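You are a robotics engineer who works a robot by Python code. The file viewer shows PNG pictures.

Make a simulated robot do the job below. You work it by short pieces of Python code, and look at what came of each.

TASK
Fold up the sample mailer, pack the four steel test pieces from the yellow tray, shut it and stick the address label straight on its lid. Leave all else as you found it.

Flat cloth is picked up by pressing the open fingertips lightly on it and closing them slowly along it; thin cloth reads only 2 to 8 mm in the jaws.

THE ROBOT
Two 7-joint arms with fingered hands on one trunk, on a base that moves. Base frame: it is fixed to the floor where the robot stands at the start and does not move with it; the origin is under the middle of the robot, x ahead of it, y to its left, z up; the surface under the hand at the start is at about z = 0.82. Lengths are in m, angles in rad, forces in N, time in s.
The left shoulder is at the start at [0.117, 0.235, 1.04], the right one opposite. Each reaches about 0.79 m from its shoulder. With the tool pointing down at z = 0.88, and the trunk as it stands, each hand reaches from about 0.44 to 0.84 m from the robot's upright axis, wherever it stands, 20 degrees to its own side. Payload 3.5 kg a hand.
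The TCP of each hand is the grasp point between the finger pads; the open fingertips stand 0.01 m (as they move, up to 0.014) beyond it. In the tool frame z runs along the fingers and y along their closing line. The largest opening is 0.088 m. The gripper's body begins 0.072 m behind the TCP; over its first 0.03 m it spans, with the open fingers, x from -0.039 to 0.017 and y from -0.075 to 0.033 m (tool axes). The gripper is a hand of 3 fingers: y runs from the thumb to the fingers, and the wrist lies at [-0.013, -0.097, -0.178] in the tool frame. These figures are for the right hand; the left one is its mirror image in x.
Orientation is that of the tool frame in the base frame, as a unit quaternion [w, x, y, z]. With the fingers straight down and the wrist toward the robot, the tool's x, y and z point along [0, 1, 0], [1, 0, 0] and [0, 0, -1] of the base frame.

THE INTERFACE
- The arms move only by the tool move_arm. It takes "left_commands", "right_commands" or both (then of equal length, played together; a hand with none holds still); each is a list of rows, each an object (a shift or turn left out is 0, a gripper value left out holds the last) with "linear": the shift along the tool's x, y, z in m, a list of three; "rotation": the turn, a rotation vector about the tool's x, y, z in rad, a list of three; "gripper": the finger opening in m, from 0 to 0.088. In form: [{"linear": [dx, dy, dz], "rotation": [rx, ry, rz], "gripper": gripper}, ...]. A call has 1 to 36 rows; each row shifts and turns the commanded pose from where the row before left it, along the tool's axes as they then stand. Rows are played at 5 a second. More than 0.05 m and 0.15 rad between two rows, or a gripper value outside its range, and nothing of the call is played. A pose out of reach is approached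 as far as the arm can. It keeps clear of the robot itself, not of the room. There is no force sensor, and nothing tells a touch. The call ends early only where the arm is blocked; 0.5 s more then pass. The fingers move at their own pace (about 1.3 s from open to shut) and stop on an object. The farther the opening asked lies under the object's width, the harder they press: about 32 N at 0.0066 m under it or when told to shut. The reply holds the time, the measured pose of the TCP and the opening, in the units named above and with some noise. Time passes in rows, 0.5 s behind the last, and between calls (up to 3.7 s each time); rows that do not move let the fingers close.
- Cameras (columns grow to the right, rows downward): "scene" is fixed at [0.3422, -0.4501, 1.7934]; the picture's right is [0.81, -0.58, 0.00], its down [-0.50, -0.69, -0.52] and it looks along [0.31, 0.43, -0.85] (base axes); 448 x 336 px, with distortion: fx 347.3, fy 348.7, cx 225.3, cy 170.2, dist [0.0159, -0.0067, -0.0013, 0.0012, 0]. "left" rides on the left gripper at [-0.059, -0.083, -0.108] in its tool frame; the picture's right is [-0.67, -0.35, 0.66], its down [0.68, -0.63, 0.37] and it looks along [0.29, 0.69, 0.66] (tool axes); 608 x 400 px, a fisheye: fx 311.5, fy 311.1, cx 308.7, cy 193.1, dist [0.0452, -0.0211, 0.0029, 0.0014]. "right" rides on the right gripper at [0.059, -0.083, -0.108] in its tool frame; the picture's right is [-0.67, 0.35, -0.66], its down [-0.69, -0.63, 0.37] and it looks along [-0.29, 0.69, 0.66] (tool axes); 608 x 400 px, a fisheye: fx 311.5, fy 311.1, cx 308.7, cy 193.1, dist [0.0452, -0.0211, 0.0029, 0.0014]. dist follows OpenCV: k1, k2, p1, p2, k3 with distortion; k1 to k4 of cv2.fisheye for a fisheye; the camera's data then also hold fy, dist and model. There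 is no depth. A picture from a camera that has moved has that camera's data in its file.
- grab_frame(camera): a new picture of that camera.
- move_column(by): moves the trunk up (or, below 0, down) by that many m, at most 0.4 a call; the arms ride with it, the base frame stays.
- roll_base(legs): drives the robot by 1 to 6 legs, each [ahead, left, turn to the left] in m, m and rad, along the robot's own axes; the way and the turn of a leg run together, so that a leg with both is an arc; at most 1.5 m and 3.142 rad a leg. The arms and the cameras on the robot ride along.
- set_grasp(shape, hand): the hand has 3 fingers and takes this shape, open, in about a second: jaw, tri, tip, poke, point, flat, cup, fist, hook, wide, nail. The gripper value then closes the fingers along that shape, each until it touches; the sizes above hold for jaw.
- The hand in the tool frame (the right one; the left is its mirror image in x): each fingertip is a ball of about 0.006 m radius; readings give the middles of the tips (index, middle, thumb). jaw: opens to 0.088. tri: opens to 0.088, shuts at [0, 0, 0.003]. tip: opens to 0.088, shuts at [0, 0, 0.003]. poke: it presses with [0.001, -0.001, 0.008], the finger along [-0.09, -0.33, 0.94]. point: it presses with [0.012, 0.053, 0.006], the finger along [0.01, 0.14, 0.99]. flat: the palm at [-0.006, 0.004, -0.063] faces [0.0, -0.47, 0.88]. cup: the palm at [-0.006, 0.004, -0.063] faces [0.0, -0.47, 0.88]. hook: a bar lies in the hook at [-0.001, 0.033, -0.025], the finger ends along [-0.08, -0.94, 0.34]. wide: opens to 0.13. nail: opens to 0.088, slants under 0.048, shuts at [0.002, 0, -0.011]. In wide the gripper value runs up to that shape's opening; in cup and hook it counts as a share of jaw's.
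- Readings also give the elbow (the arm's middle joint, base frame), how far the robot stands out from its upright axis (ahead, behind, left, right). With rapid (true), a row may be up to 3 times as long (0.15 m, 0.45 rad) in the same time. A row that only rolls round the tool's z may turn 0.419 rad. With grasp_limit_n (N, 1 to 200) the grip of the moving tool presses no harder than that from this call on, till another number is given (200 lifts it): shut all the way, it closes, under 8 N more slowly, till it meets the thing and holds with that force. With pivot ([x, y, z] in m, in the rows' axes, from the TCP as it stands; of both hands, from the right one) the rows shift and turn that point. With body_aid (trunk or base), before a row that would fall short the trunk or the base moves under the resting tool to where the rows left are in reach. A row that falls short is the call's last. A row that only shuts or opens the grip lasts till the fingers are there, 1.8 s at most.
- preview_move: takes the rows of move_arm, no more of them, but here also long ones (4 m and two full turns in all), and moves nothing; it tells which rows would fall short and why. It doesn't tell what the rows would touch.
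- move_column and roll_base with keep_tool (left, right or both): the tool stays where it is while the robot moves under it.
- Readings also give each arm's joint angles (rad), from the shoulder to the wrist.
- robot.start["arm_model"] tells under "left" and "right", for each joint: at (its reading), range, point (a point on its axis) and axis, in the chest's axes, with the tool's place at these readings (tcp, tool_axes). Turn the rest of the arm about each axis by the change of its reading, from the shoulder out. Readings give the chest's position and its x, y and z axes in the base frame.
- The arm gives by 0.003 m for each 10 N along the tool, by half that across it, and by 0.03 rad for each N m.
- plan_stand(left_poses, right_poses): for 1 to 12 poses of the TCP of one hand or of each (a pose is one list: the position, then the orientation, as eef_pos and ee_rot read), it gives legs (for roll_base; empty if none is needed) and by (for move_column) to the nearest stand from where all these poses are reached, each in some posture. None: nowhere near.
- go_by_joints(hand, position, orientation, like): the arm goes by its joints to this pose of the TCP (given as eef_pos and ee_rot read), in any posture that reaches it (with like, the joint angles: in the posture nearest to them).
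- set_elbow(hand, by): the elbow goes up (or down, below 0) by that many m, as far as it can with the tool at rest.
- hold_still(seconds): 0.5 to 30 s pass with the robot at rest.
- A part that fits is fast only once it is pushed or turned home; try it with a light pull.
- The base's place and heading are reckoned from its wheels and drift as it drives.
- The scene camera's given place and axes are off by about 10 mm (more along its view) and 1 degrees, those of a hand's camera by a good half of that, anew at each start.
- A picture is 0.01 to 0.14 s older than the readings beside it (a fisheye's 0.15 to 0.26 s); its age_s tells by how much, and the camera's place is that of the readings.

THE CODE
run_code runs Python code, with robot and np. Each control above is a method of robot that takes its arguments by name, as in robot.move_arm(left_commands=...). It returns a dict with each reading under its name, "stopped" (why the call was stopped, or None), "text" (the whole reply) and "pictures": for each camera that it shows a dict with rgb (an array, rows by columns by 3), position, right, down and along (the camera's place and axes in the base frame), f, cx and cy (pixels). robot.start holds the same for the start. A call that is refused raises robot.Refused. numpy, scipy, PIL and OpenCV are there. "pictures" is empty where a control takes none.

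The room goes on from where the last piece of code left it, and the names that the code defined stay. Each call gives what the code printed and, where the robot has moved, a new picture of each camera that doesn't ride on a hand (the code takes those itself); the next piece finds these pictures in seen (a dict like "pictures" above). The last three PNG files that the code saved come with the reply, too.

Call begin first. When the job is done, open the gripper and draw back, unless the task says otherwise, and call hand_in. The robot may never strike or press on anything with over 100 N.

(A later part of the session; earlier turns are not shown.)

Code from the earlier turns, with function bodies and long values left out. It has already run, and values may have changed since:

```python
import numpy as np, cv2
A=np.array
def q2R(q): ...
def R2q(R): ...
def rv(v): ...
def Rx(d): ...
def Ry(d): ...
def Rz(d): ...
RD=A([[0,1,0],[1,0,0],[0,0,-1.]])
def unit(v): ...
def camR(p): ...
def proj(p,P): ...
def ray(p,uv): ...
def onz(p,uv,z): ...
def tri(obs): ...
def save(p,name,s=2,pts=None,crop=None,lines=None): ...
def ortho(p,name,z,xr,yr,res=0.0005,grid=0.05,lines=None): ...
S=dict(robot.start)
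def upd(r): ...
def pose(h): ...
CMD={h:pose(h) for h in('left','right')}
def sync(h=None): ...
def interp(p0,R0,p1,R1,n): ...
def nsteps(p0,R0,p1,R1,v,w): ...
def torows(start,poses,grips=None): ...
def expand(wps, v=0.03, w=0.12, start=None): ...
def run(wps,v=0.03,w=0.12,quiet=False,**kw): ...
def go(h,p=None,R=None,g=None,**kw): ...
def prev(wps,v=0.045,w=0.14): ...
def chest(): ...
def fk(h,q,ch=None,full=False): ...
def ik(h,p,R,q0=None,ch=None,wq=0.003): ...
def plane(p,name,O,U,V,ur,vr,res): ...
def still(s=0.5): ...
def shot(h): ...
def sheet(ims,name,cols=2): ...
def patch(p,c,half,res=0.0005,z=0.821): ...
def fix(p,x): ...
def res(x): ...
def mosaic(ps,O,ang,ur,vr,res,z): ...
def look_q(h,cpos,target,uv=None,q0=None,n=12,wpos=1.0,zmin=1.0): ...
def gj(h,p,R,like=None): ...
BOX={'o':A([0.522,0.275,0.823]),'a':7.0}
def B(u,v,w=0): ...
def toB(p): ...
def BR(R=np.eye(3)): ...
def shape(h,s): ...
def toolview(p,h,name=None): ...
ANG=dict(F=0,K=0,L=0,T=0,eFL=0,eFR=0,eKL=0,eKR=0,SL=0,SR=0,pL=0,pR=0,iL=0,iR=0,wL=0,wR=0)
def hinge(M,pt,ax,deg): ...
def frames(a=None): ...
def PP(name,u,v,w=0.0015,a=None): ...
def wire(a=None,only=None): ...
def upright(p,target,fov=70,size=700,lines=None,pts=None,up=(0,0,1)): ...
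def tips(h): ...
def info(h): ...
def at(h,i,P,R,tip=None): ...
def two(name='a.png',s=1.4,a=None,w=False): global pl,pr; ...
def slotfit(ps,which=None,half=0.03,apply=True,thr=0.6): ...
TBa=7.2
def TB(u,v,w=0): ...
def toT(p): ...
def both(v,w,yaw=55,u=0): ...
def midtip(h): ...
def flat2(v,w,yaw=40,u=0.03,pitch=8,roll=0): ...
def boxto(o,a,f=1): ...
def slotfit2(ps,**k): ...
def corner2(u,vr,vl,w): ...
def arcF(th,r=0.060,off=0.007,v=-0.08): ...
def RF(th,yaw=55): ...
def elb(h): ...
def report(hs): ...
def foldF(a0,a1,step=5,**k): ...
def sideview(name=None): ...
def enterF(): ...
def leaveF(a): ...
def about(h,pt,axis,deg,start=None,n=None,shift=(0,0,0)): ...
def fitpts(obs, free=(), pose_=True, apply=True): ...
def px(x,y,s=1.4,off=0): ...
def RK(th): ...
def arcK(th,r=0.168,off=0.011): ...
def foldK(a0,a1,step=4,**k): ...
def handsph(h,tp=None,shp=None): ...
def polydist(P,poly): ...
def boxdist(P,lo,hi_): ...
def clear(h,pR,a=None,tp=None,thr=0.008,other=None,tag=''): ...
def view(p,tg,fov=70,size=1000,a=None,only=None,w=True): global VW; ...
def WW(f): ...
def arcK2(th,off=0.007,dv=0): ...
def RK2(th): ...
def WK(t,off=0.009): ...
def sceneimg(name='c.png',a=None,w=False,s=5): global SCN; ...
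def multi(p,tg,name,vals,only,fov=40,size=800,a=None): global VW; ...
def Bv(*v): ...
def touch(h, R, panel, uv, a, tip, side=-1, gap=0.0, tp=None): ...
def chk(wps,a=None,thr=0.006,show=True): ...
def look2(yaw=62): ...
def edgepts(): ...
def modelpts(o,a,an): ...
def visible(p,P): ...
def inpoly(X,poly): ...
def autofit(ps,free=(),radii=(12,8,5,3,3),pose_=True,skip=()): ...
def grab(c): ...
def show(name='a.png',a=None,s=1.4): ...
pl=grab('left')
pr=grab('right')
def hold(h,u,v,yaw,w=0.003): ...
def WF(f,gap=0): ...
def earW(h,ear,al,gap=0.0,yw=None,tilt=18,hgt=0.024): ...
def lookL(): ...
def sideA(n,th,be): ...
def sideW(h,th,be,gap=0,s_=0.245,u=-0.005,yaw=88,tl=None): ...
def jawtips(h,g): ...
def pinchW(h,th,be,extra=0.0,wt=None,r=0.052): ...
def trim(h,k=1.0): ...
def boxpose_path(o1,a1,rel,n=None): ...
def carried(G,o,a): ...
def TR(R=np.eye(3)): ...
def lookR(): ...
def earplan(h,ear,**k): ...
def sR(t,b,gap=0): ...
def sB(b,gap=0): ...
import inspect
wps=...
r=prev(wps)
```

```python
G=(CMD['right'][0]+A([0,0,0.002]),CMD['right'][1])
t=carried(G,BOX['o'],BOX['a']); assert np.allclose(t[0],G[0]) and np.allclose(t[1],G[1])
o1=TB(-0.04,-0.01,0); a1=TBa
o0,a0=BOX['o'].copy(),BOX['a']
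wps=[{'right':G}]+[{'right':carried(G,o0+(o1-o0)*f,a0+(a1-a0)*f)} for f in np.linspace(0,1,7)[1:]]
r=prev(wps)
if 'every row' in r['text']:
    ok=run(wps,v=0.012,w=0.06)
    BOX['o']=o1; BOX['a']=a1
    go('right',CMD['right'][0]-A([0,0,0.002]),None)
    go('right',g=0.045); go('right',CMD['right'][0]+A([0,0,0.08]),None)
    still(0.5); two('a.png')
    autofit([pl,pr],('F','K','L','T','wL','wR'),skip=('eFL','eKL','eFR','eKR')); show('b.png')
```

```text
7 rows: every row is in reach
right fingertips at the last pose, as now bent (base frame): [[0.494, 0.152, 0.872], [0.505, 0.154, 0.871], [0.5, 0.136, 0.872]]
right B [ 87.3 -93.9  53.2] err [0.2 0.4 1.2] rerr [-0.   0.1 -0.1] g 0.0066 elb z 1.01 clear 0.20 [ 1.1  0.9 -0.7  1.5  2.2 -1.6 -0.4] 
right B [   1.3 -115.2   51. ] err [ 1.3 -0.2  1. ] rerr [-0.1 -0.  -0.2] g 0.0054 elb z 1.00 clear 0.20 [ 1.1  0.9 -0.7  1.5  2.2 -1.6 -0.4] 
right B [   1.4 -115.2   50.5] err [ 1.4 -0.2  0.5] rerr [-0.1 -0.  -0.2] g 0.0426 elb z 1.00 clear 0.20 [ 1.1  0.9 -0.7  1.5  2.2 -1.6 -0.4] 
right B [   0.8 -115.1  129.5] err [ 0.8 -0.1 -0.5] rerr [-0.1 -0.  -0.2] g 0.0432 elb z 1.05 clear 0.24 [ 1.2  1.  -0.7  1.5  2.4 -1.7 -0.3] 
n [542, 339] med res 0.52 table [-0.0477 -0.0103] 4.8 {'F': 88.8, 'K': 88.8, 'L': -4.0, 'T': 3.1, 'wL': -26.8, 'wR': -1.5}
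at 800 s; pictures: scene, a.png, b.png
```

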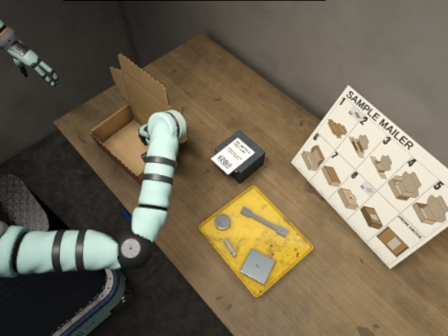

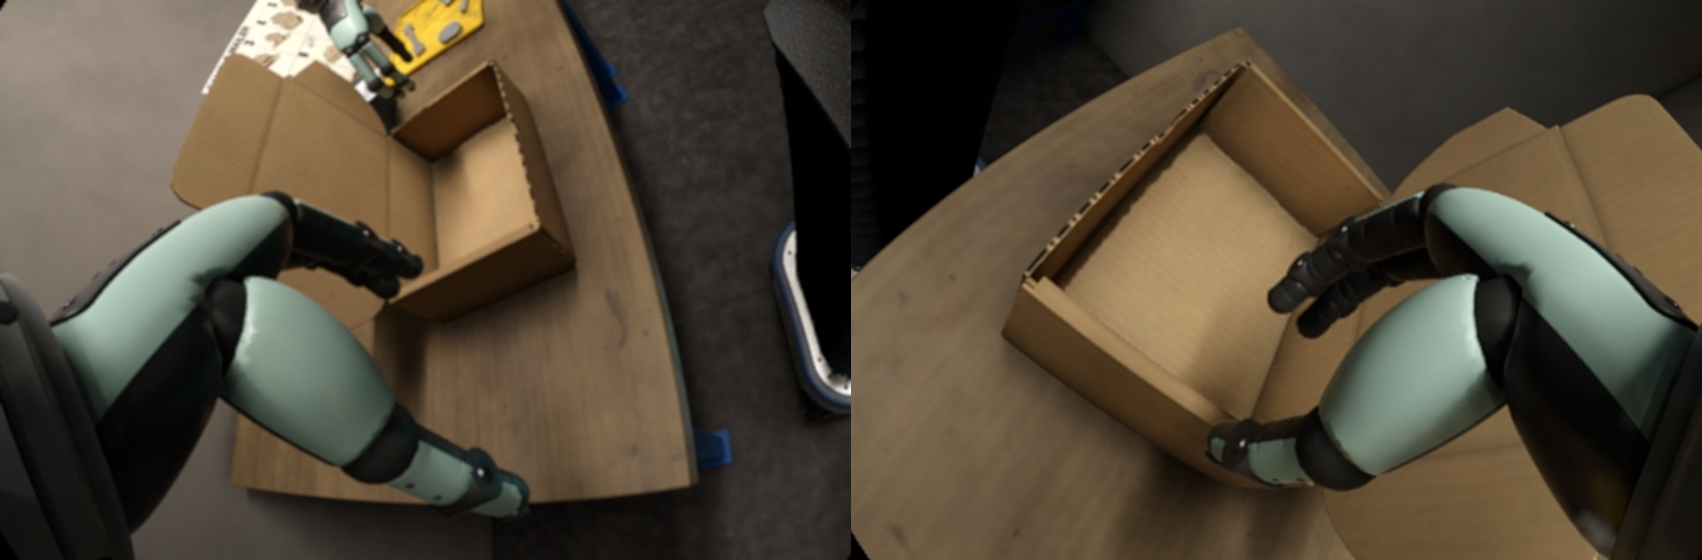

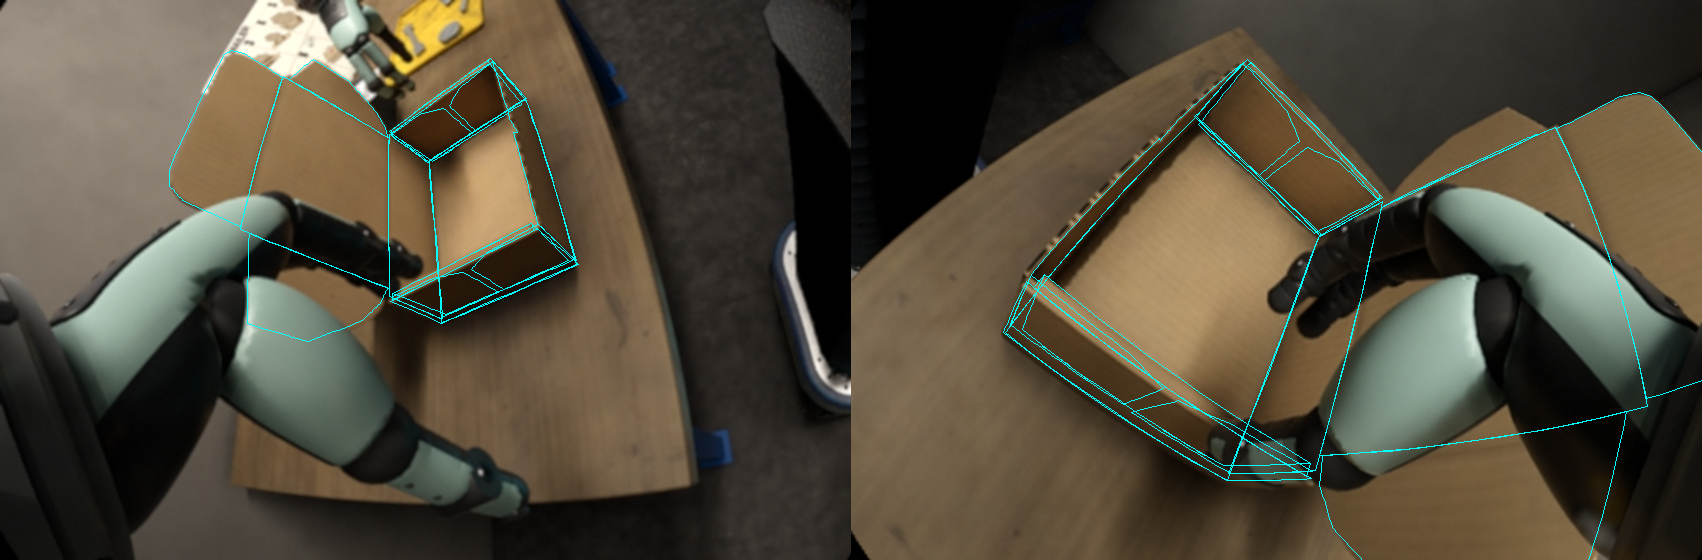

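```python
ANG.update(wL=-1,K=87,L=0,T=0)
go('right',TB(-0.09,-0.16,0.2),TR(Rz(60)))
print(S['robot x, y, heading'], toT([*S['robot x, y, heading'][:2],0.8225]))
r=upd(robot.roll_base(legs=[[0.0,-0.22,0.0]])); sync()
print(r['stopped'],S['robot x, y, heading'], toT([*S['robot x, y, heading'][:2],0.8225]))
print(toT(pose('right')[0]),toT(pose('left')[0]))
```

```text
right B [ -53.5 -147.1  200.3] err [ 1.3 -1.5  0.3] rerr [-0.1  0.   0.1] g 0.0432 elb z 1.11 clear 0.31 [ 1.2  1.4 -0.6  1.9  2.2 -1.5  0.3] 
[-0.0594, 0.2557, 0.128] [-0.5792  0.0537  0.    ]
None [-0.0303, 0.0325, 0.125] [-0.5783 -0.1714  0.    ]
[-0.0895 -0.386   0.198 ] [-0.1603  0.0157  0.2199]
at 806 s; pictures: scene
```

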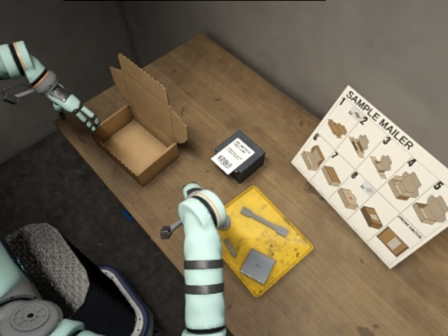

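```python
PS=[]
for (u,v,w,R) in [(-0.10,-0.46,0.16,Rz(20)@Ry(15)),(-0.08,-0.56,0.13,Rz(20)@Ry(15)),(-0.02,-0.44,0.13,Rz(0)@Ry(15))]:
    wp=[{'right':(TB(u,v,w),TR(R))}]
    if 'every row' in prev(wp)['text']:
        run(wp); still(0.5); PS.append(grab('right'))
sheet([save(p,None,s=1.3) for p in PS],'a.png')
sheet([ortho(p,None,0.828,(0.47,0.76),(-0.37,-0.05),res=0.0004) for p in PS],'b.png')
```

```text
6 rows: every row is in reach
right fingertips at the last pose, as now bent (base frame): [[0.501, -0.176, 0.973], [0.509, -0.19, 0.973], [0.455, -0.206, 0.989]]
right B [ -90.7 -442.7  162.7] err [-0.8  1.   2.7] rerr [-0.   0.3  0. ] g 0.0432 elb z 1.14 clear 0.36 [ 1.3  1.5 -0.8  2.   2.1 -1.6  1. ] 
3 rows: every row is in reach
right fingertips at the last pose, as now bent (base frame): [[0.533, -0.273, 0.943], [0.541, -0.286, 0.943], [0.487, -0.303, 0.959]]
right B [ -78.  -542.8  132.1] err [0.5 2.3 2.1] rerr [0.  0.1 0.1] g 0.0432 elb z 1.14 clear 0.37 [ 1.1  1.6 -0.8  1.8  2.1 -1.5  0.5] 
3 rows: every row is in reach
right fingertips at the last pose, as now bent (base frame): [[0.582, -0.154, 0.943], [0.585, -0.17, 0.943], [0.529, -0.167, 0.959]]
right B [  -8.  -430.4  131.1] err [0.5 0.1 1.1] rerr [-0.1  0.1 -0.1] g 0.0432 elb z 1.12 clear 0.31 [ 1.4  1.3 -1.   1.7  1.9 -1.7  1.3]
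at 817 s; pictures: scene, a.png, b.png
```

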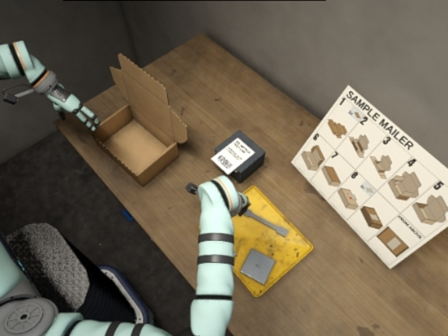

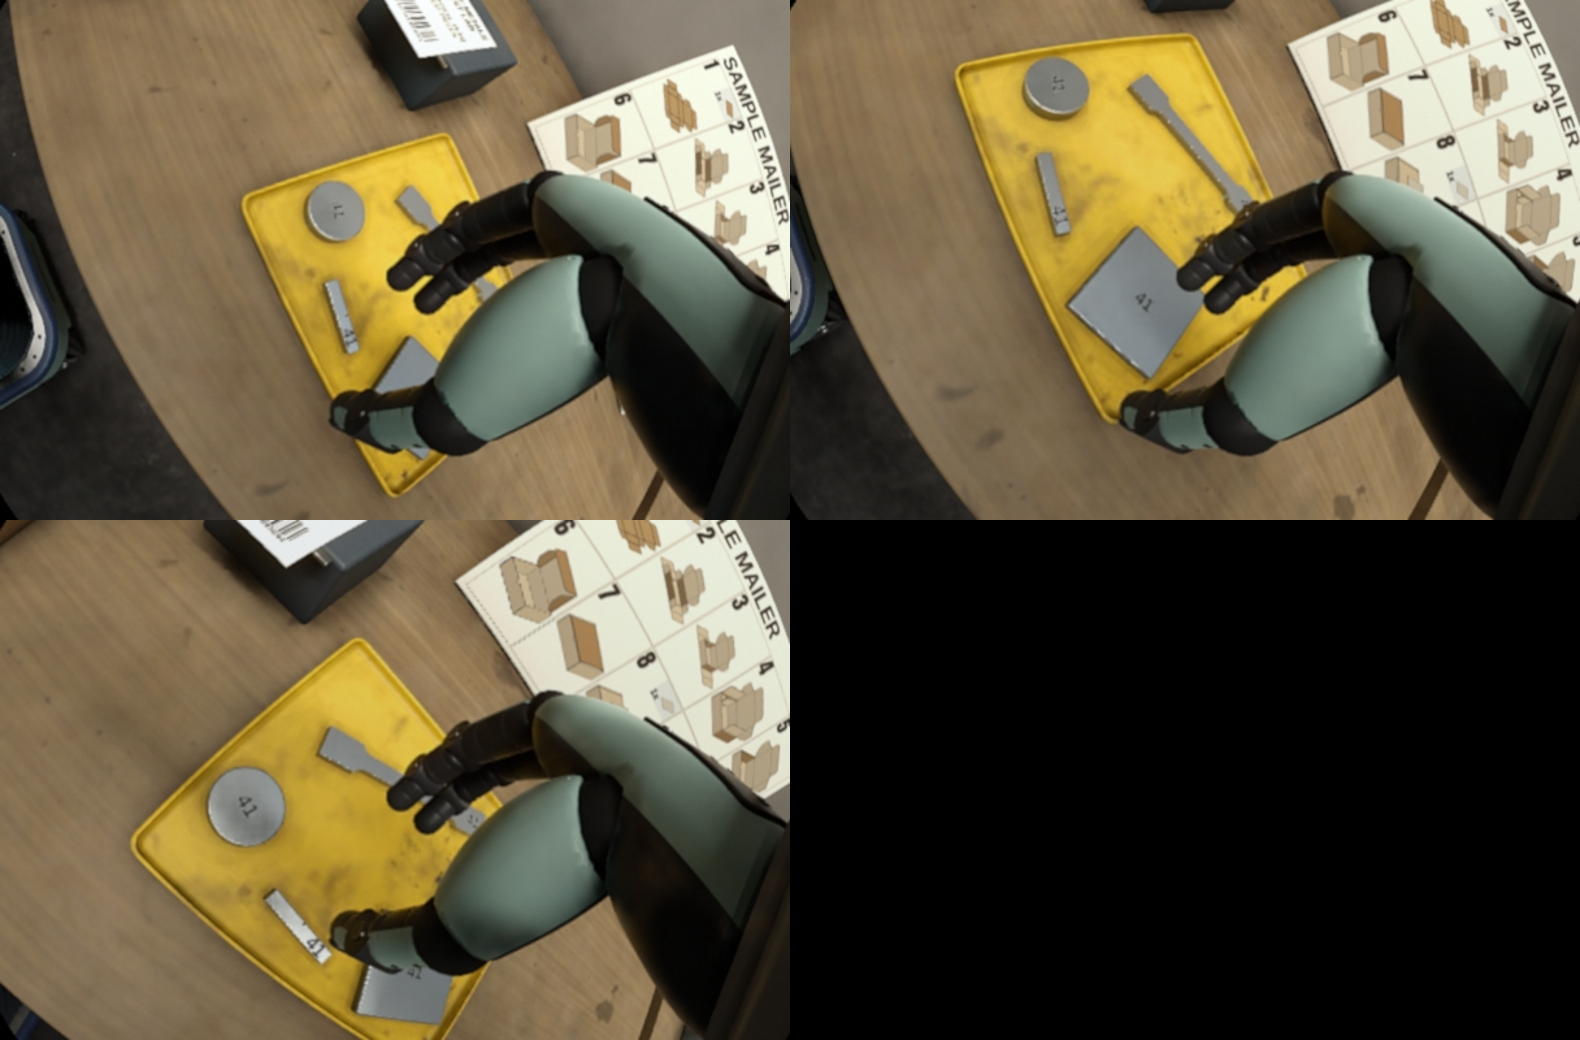

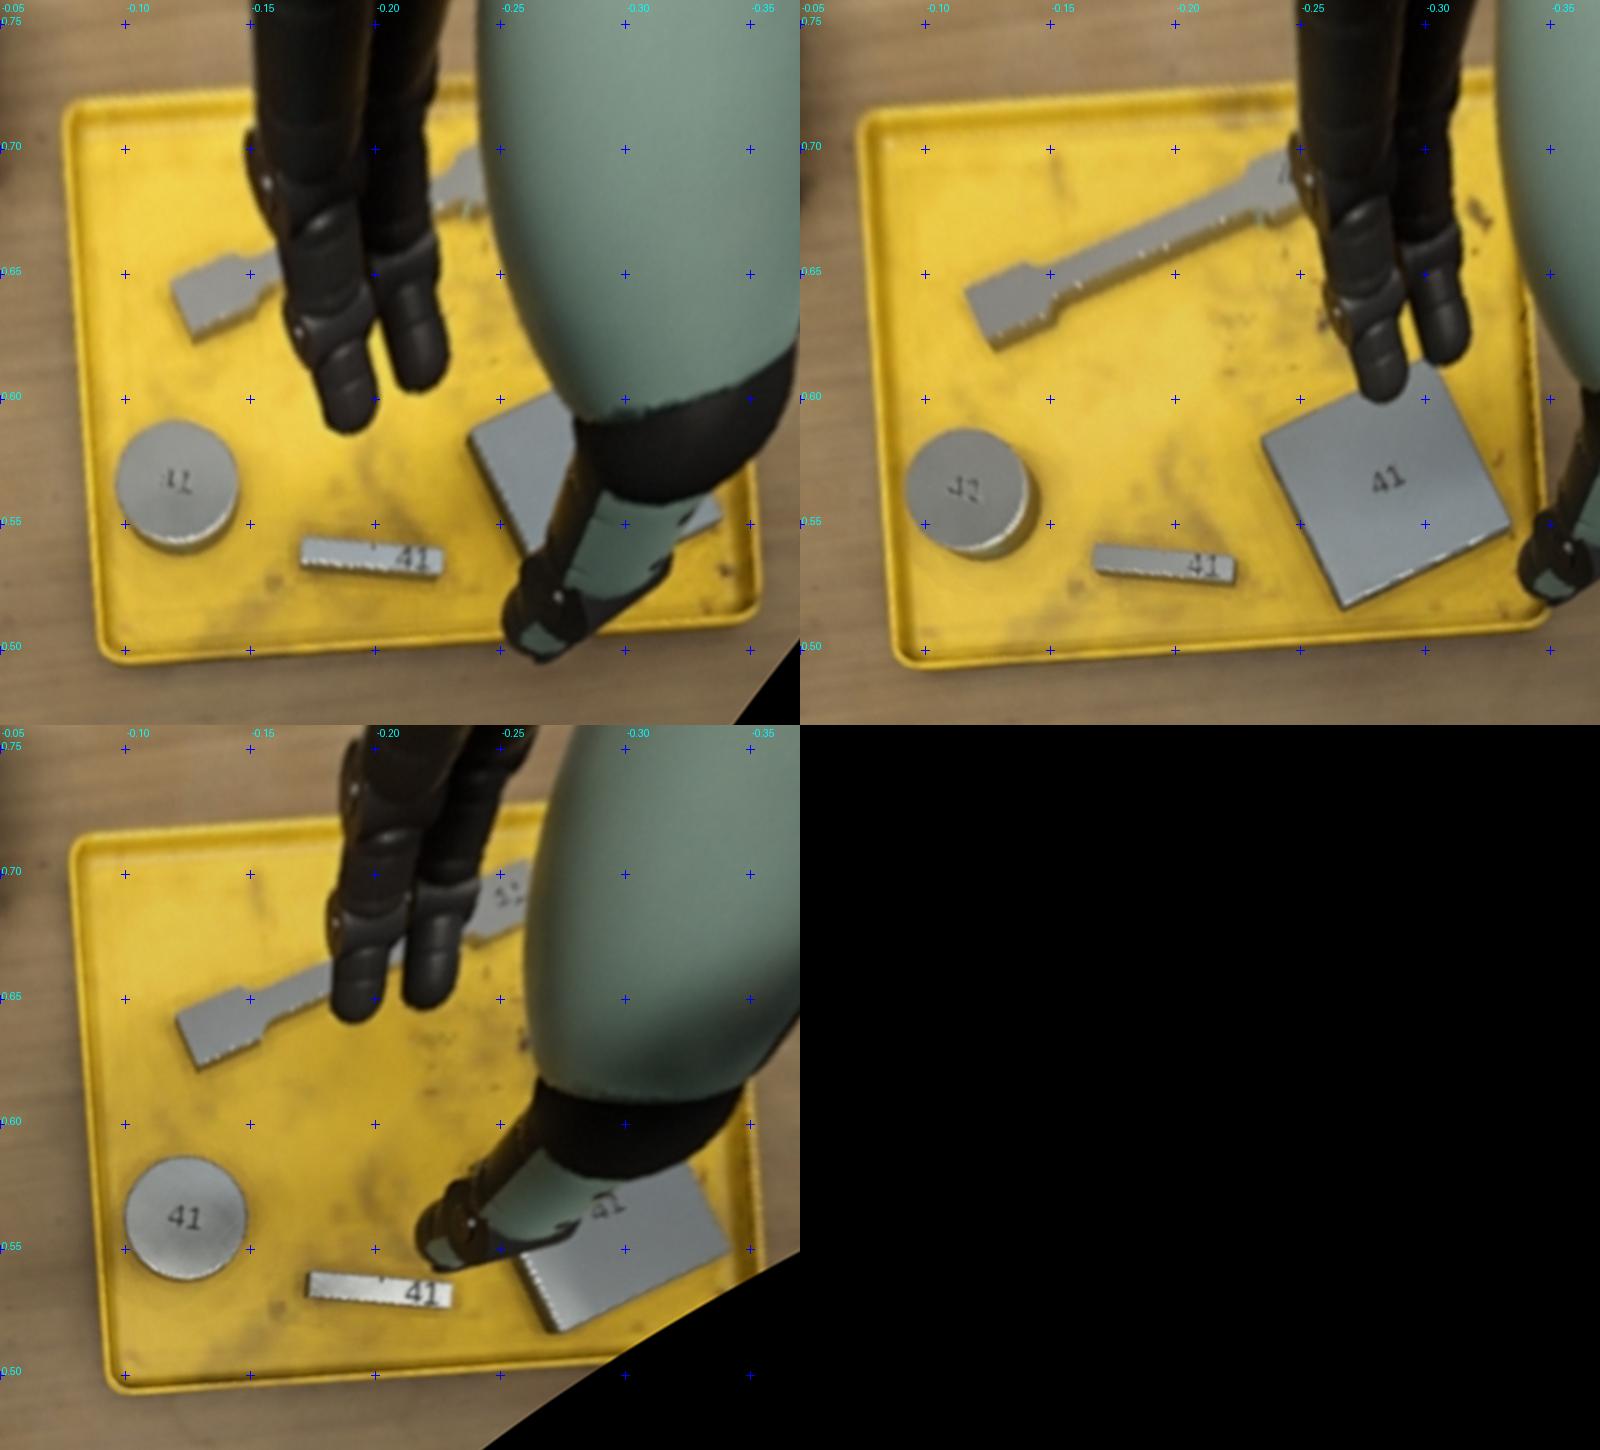

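```python
def o2(i,c,r): return (PS[i],proj(PS[i],A([0.76-r*0.0004,-0.05-c*0.0004,0.828])))
F_={'disc':[(0,177,481),(1,166,489),(2,186,493)],
'barLF':[(0,302,537),(1,293,543),(2,311,546)],'barRF':[(0,443,548),(1,436,555),(2,453,557)],'barLN':[(0,300,563),(1,291,567),(2,309,571)],'barRN':[(0,441,573),(1,434,580),(2,451,583)],
'dog1':[(0,171,283),(1,163,290),(2,176,291)],'dog2':[(0,192,333),(1,185,340),(2,198,341)],
'plL':[(0,470,430),(1,462,437)],'plR':[(0,722,515),(1,710,522),(2,733,525)],'plN':[(1,545,603),(2,560,606)],
'trayNL':[(0,104,655),(1,97,662),(2,111,662)],'trayFL':[(0,68,106),(1,63,114),(2,74,114)]}
PT={}
for k,o in F_.items():
    X,e=tri([o2(*a) for a in o]); PT[k]=X; print(k,X,e)
print([p['position'] for p in PS])
```

```text
disc [ 0.5596 -0.1234  0.8408] [1.1, 1.3, 0.7]
barLF [ 0.5396 -0.1711  0.839 ] [0.8, 1.1, 1.0]
barRF [ 0.5355 -0.2256  0.8384] [1.0, 1.5, 1.0]
barLN [ 0.5301 -0.1703  0.8388] [0.7, 0.7, 1.0]
barRN [ 0.5256 -0.2248  0.8387] [1.1, 1.4, 0.8]
dog1 [ 0.6386 -0.1199  0.8366] [0.8, 1.1, 0.4]
dog2 [ 0.6193 -0.1283  0.8365] [0.8, 1.1, 0.5]
plL [ 0.5813 -0.2355  0.837 ] [0.9, 1.1]
plR [ 0.5469 -0.3303  0.8415] [0.4, 1.5, 0.8]
plN [ 0.5167 -0.2678  0.8372] [0.7, 0.6]
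trayNL [ 0.4949 -0.0944  0.8363] [1.0, 1.5, 1.3]
trayFL [ 0.7081 -0.0801  0.8353] [0.9, 0.9, 0.5]
[array([ 0.4149, -0.163 ,  1.1086]), array([ 0.4469, -0.2593,  1.0774]), array([ 0.5064, -0.114 ,  1.0772])]
at 817 s; pictures: none, as the robot has not moved
```

```python
PIECE={'dog':(A([0.659,-0.192]),23.6),'plate':(A([0.564,-0.284]),26.6),'disc':(A([0.560,-0.1235]),0),'bar':(A([0.533,-0.198]),-4.7)}
def P3(xy,z): return A([xy[0],xy[1],z])
def tipsW(h):
    p,R=pose(h); return p+A(S[h+'_fingertips'])@R.T
xy,yw=PIECE['dog']; R=Rz(yw)@RD
wp=[{'right':(P3(xy,0.90),R,0.032)},{'right':(P3(xy,0.852),R)}]
if 'every row' in prev(wp)['text']:
    run(wp); still(0.5); p=grab('right'); print(pose('right')[0], tipsW('right'))
    tp=tipsW('right'); 
    d=Rz(yw)@A([0,1,0.]); c=P3(xy,0.8345)
    save(p,'a.png',s=2,lines=[[c-0.0745*d,c+0.0745*d]]+[[t,P3(t,0.83)] for t in tp])
    ortho(p,'b.png',0.8345,(0.60,0.72),(-0.28,-0.10),res=0.0002,lines=[[c-0.0745*d,c+0.0745*d]])
```

```text
5 rows: every row is in reach
right fingertips at the last pose, as now bent (base frame): [[0.682, -0.175, 0.85], [0.689, -0.189, 0.85], [0.632, -0.203, 0.851]]
right B [  85.2 -478.3   29.9] err [0.2 0.8 0.4] rerr [-0.1  0.3 -0.3] g 0.0328 elb z 1.04 clear 0.23 [ 1.1  1.1 -0.8  1.4  1.5 -1.1  0.5] 
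[ 0.659  -0.1911  0.8526] [[ 0.6773 -0.178   0.8492]
 [ 0.6825 -0.1909  0.8502]
 [ 0.6382 -0.2     0.8506]]
at 822 s; pictures: scene, a.png, b.png
```

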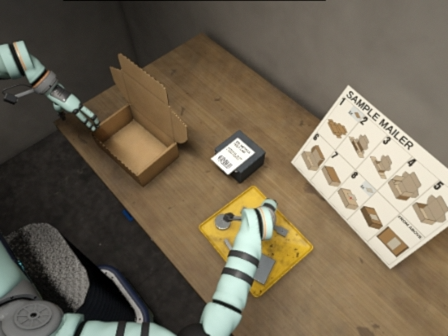

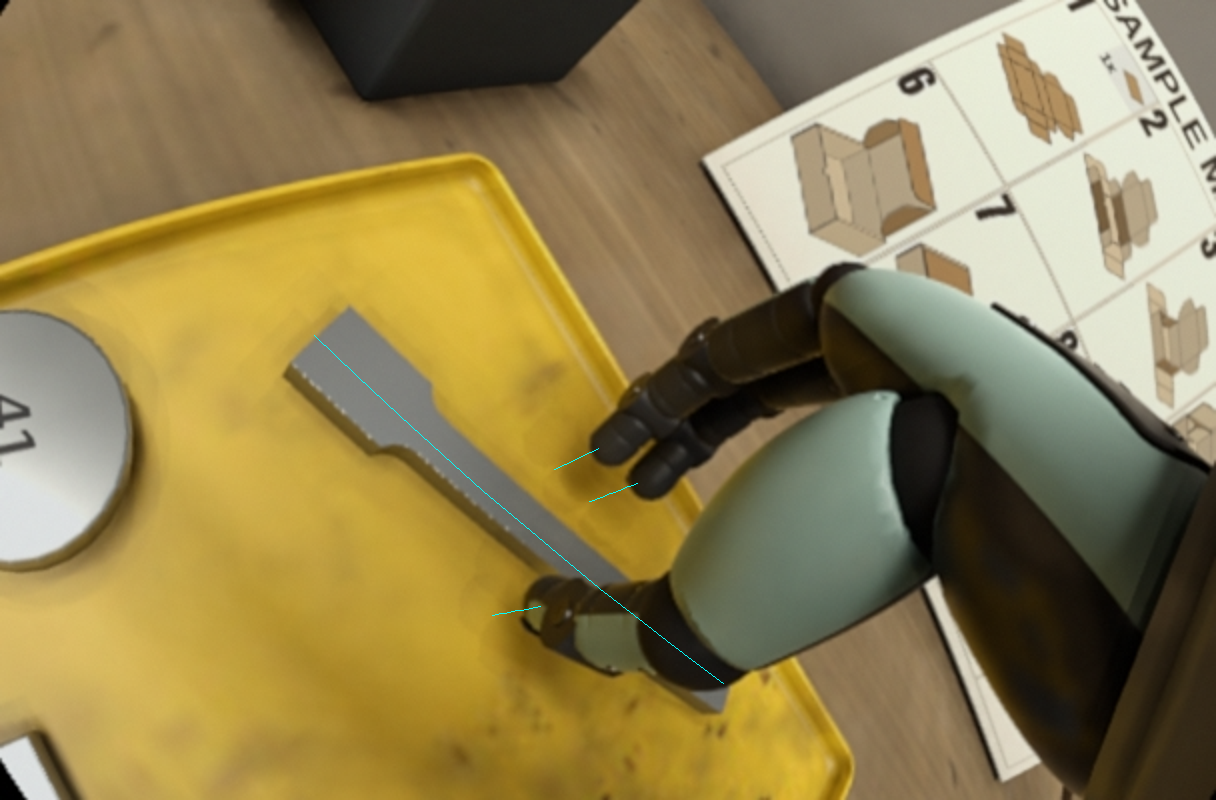

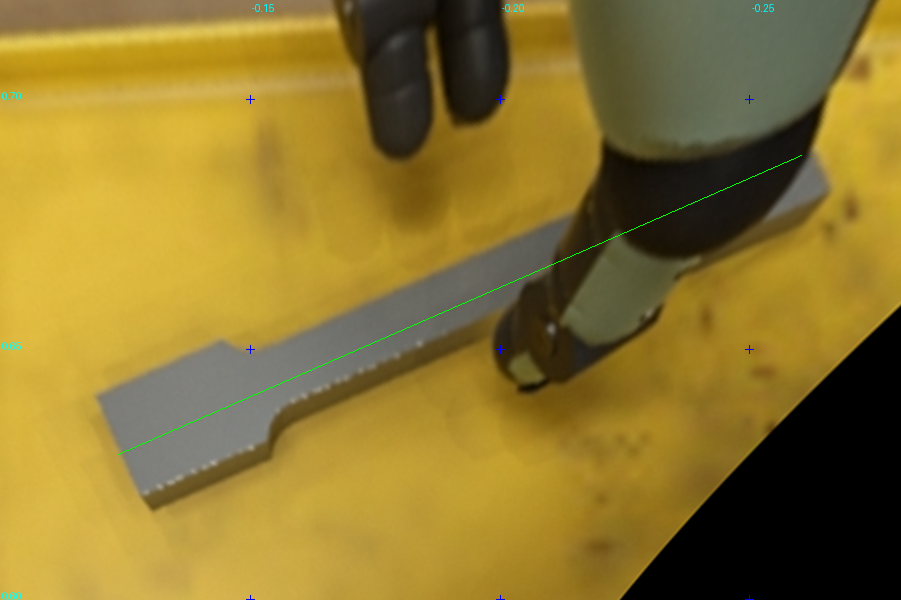

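```python
xy=PIECE['dog'][0]+A([0.001,0.0]); 
def probe(h,xy,z0,z1,dz=0.0015,thr=0.0018):
    go(h,P3(xy,z0),None,v=0.01,quiet=True); e0=np.mean([ (still(0.5),pose(h)[0][2]-z0)[1] for _ in range(2)])
    print('e0',round(e0*1000,1))
    for z in np.arange(z0-dz,z1-1e-6,-dz):
        go(h,P3(xy,z),None,v=0.01,quiet=True); za=pose(h)[0][2]
        print('%.4f %.4f e %.1f tipz'%(z,za,(za-z)*1000),np.round(tipsW(h)[:,2],4))
        if za-z-e0>thr: return z,za
    return z,za
zc,za=probe('right',xy,0.839,0.826)
```

```text
e0 1.7
0.8375 0.8394 e 1.9 tipz [0.836  0.837  0.8374]
0.8360 0.8395 e 3.5 tipz [0.8361 0.8371 0.8375]
0.8345 0.8365 e 2.0 tipz [0.8331 0.8341 0.8345]
0.8330 0.8338 e 0.8 tipz [0.8304 0.8314 0.8318]
0.8315 0.8333 e 1.8 tipz [0.83   0.831  0.8312]
0.8300 0.8333 e 3.3 tipz [0.83   0.831  0.8312]
0.8285 0.8332 e 4.7 tipz [0.83   0.8309 0.831 ]
at 831 s; pictures: scene
```

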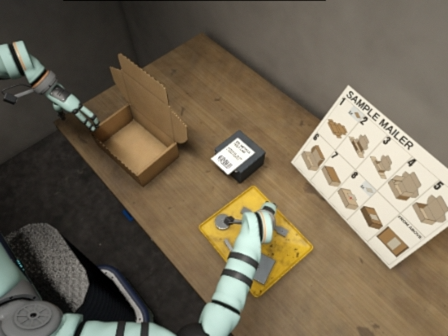

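```python
go('right',P3(xy,0.8315),None,v=0.01,quiet=True)
go('right',g=0.0,grasp_limit_n=15); still(0.5); print(S['right_gripper_width'],tipsW('right'))
go('right',P3(xy,0.856),None,v=0.006); still(0.5); print(S['right_gripper_width'],tipsW('right'))
p=grab('right'); save(p,'a.png',s=2)
```

```text
right B [  87.  -477.8   11.9] err [0.9 1.4 2.9] rerr [0.2 0.  0.1] g 0.0129 elb z 1.02 clear 0.22 [ 1.1  1.  -0.8  1.3  1.5 -1.1  0.5] 
0.0062 [[ 0.6667 -0.182   0.8301]
 [ 0.6723 -0.195   0.8308]
 [ 0.6507 -0.1947  0.8312]]
right B [  86.9 -479.3   35.8] err [ 0.8 -0.1  2.3] rerr [-0.1  0.1  0.1] g 0.0053 elb z 1.03 clear 0.23 [ 1.1  1.1 -0.8  1.4  1.5 -1.1  0.5] 
0.0053 [[ 0.6648 -0.1821  0.8541]
 [ 0.6726 -0.1966  0.8549]
 [ 0.6513 -0.196   0.8556]]
at 838 s; pictures: scene, a.png
```

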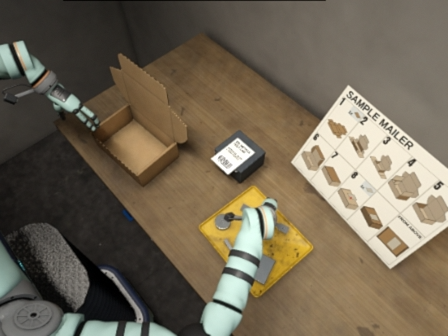

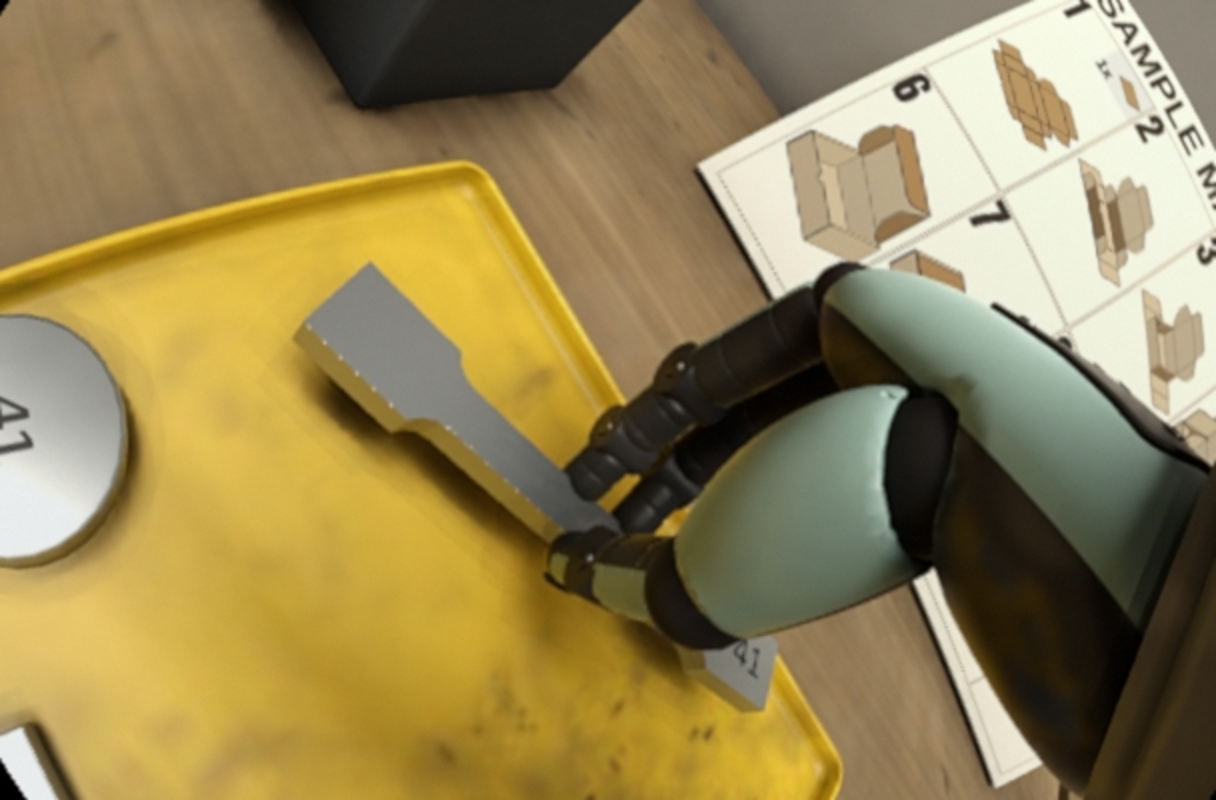

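```python
ims=[]
for i in range(3):
    still(1.5); q=grab('right'); print(S['right_gripper_width'],np.round(A(S['right_fingertips']),4).tolist()); ims.append(save(q,None,s=2.5,crop=(130,110,420,370)))
sheet([save(p,None,s=2.5,crop=(130,110,420,370))]+ims,'a.png')
```

```text
0.0052 [[0.005, 0.008, 0.0026], [-0.0087, 0.0081, 0.0023], [0.0014, -0.0114, 0.0033]]
0.0048 [[0.0041, 0.009, 0.0037], [-0.0087, 0.0081, 0.0023], [-0.0007, -0.011, 0.0025]]
0.0048 [[0.0041, 0.009, 0.0037], [-0.0087, 0.0081, 0.0023], [-0.0007, -0.011, 0.0025]]
at 846 s; pictures: scene, a.png
```

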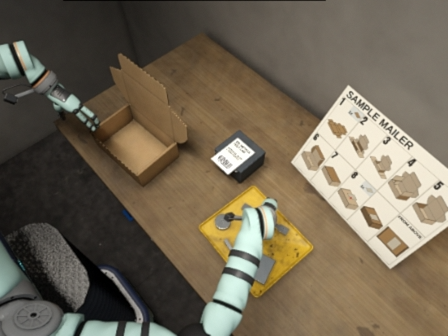

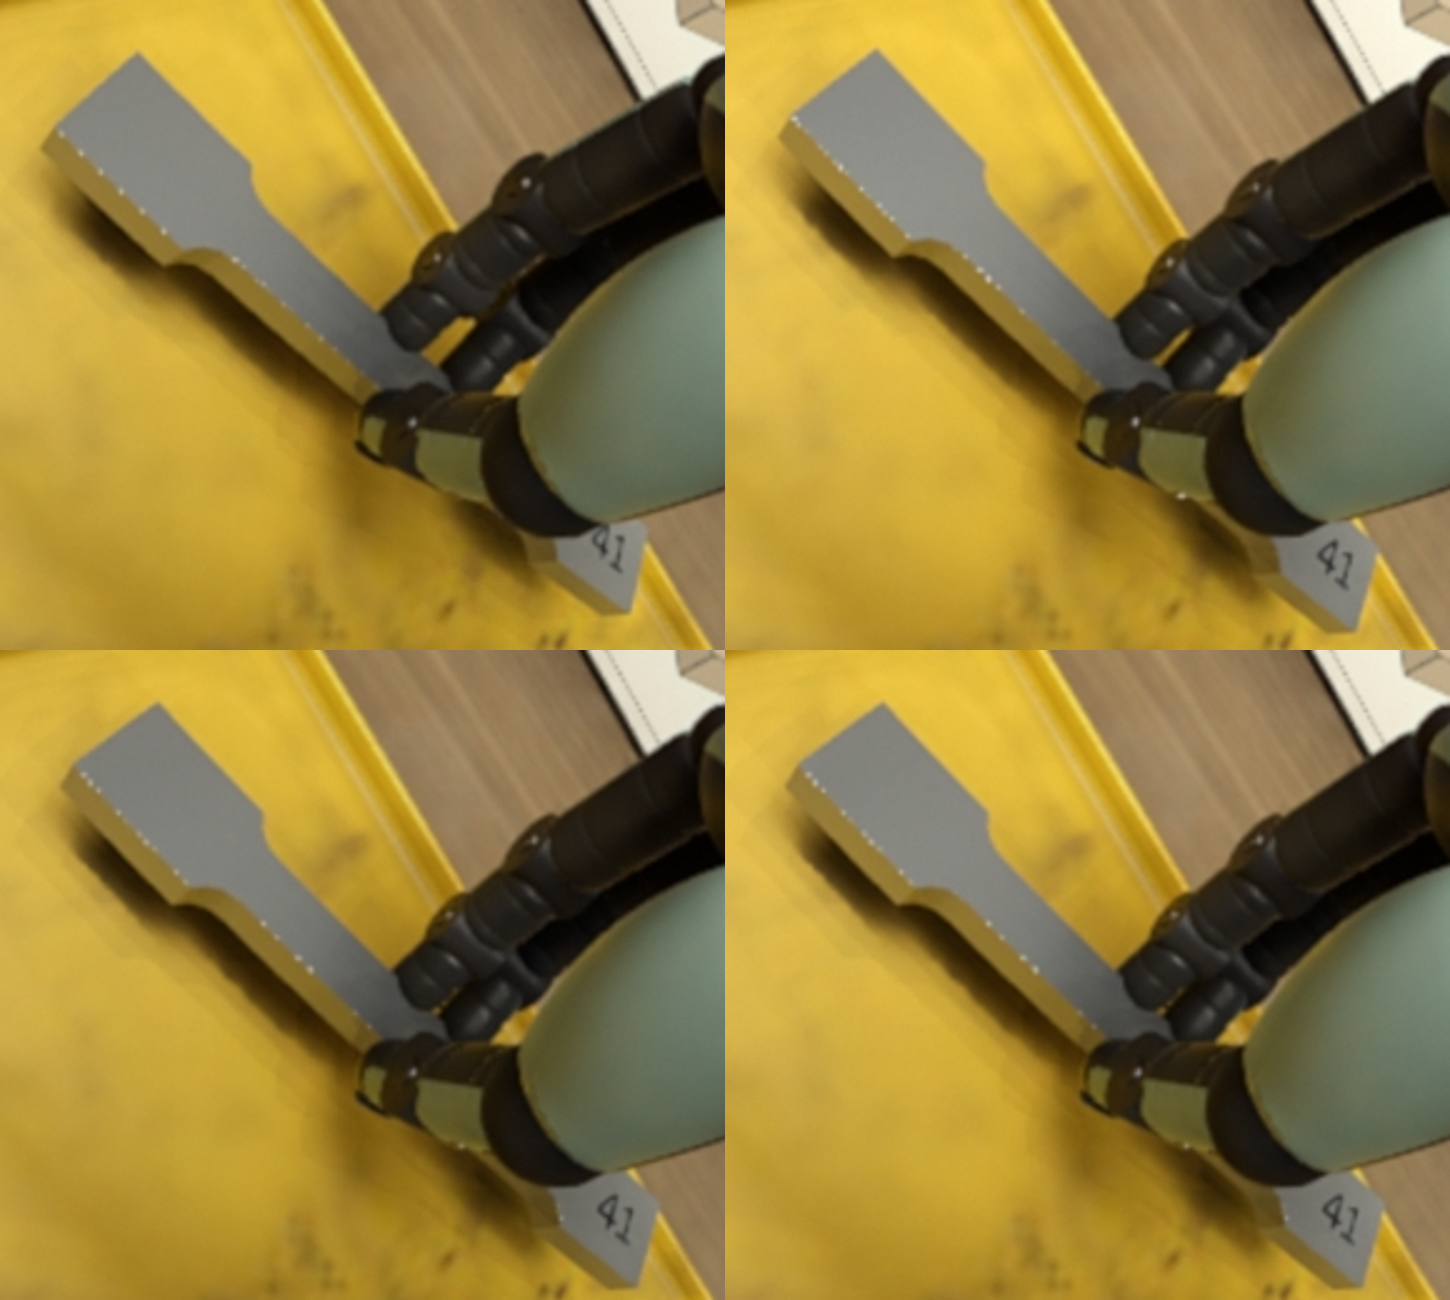

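```python
c=CMD['right'][0].copy()
run([{'right':(c+A([0,0,0.015]),None)},{'right':(c+A([-0.015,0.015,0.015]),Rz(8)@RD)},{'right':(c+A([0,0,0.005]),Rz(20)@RD)},{'right':(c+A([0,0,0.0]),Rz(23.6)@RD)}],v=0.015,w=0.08)
still(1.0); q2=grab('right'); print(S['right_gripper_width'],np.round(A(S['right_fingertips']),4).tolist())
sheet([save(x,None,s=2.5,crop=(130,110,420,370)) for x in (q,q2)],'a.png')
```

```text
right B [  85.6 -479.6   34.1] err [-0.5 -0.4  0.6] rerr [0.  0.  0.1] g 0.0046 elb z 1.03 clear 0.23 [ 1.1  1.1 -0.8  1.4  1.5 -1.1  0.5] 
0.0046 [[0.0033, 0.0077, 0.004], [-0.0106, 0.0075, 0.0035], [-0.0006, -0.0106, 0.0029]]
at 853 s; pictures: scene, a.png
```

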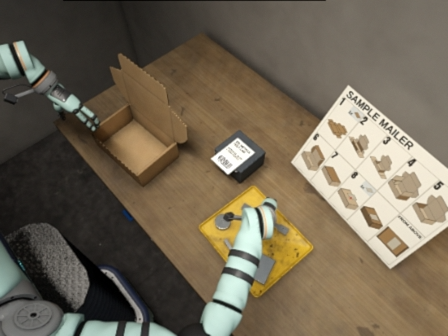

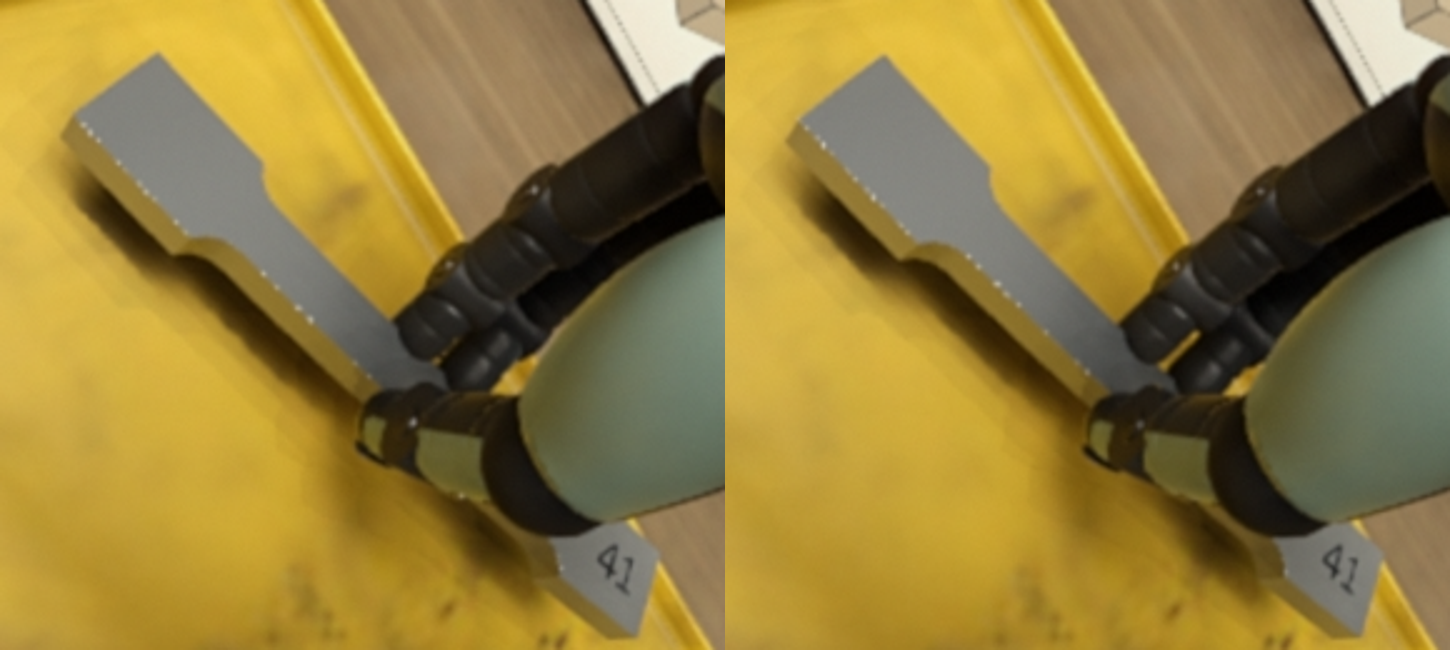

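```python
def ontool(p,h,uv,z):
    P,R=pose(h); o=R.T@(p['position']-P); d=R.T@ray(p,uv); return o+d*(z-o[2])/d[2]
cs=[ontool(q2,'right',(130+x/2.5,110+y/2.5),0.004) for x,y in((158,55),(77,117),(658,553),(638,625))]
print(np.round(A(cs),4)); d=(cs[0]+cs[1]-cs[2]-cs[3]); print('yaw in tool',np.degrees(np.arctan2(d[1],d[0])),'ctr',np.mean(cs,0))
wl=[{'left':(TB(-0.15,0.19,0.19),TR(Rz(-55)))}]
if 'every row' in prev(wl)['text']: run(wl)
pl=grab('left'); autofit([pl],(),skip=('eFL','eKL','eFR','eKR')); save(pl,'a.png',s=2,lines=wire())
Rb=BR(Rz(0))
wps=[{'right':(TB(0.06,-0.47,0.06),TR(Rz(8)))},{'right':(TB(-0.06,-0.38,0.07),Rb)},{'right':(TB(-0.06,-0.28,0.115),Rb)},{'right':(B(-0.01,0,0.115),Rb)},{'right':(B(0.0,0,0.05),Rb)},{'right':(B(0.028,0,0.025),Rb)},{'right':(B(0.028,0,0.011),Rb)}]
chk(wps); r=prev(wps)
```

```text
[[ 0.0718  0.0161  0.004 ]
 [ 0.0728 -0.0055  0.004 ]
 [-0.0849  0.01    0.004 ]
 [-0.0841 -0.0097  0.004 ]]
yaw in tool 1.897698564083565 ctr [-0.0061  0.0027  0.004 ]
4 rows: every row is in reach
left fingertips at the last pose, as now bent (base frame): [[0.377, 0.406, 1.009], [0.389, 0.414, 1.009], [0.315, 0.482, 1.01]]
left B [-86.1 209.1 188.2] err [-1.   0.9 -1.8] rerr [-0.3  0.  -0.1] g 0.0809 elb z 1.06 clear 0.35 [ 0.3  1.4  0.3  1.9  2.4 -1.8  0.1] 
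n [560] med res 0.43 table [-0.0492 -0.012 ] 4.9 {}
chk {'r:midtip-base': (-1, 0.98), 'r:idxtip-base': (-1, 0.98), 'r:thbtip-base': (-1, 0.98), 'r:idxtip-table': (2, 0.98), 'r:midtip-table': (2, 0.98), 'r:thbtip-table': (2, 0.98)}
19 rows: every row is in reach
right fingertips at the last pose, as now bent (base frame): [[0.51, 0.268, 0.832], [0.513, 0.255, 0.832], [0.492, 0.26, 0.832]]
at 859 s; pictures: scene, a.png
```

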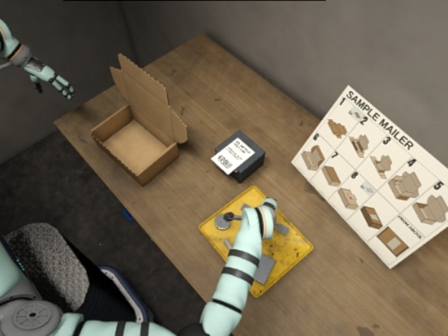

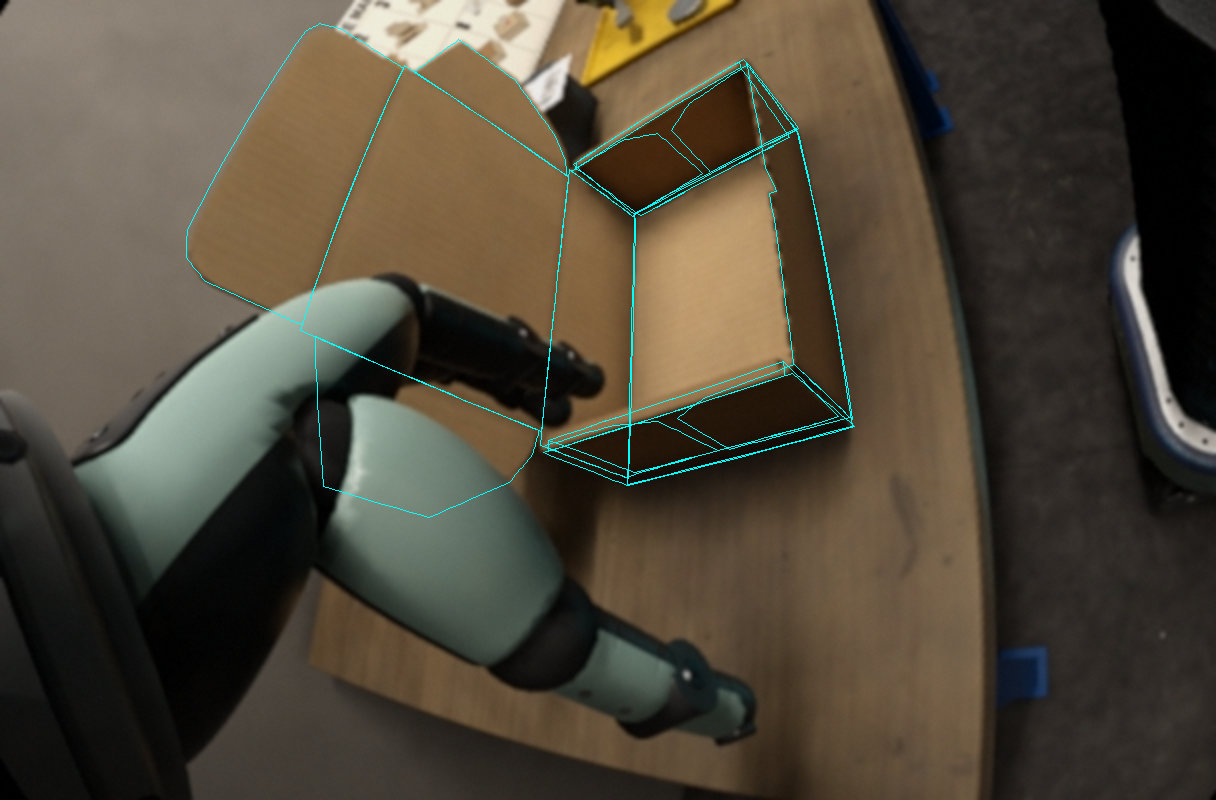

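```python
Rb=BR(Rz(2))
wps=[{'right':(TB(0.06,-0.47,0.06),TR(Rz(8)))},{'right':(TB(-0.06,-0.38,0.07),Rb)},{'right':(TB(-0.06,-0.28,0.115),Rb)},{'right':(B(-0.01,0.005,0.115),Rb)},{'right':(B(0.005,0.005,0.05),Rb)},{'right':(B(0.03,0.005,0.025),Rb)}]
ok=run(wps,v=0.016,w=0.06)
two('a.png'); info('right')
```

```text
right B [29.7  6.5 27.1] err [-0.3  1.5  2.1] rerr [-0.2 -0.1 -0. ] g 0.0049 elb z 1.05 clear 0.23 [ 1.6  0.  -1.2  1.1  1.2 -1.6  1.8] 
right tcp [29.7  6.3 27.3] cmd [30.  5. 25.] tips [[37.5, 10.6, 23.4], [37.8, -1.6, 24.2], [18.2, 6.3, 24.8]] g 0.0049
at 873 s; pictures: scene, a.png
```

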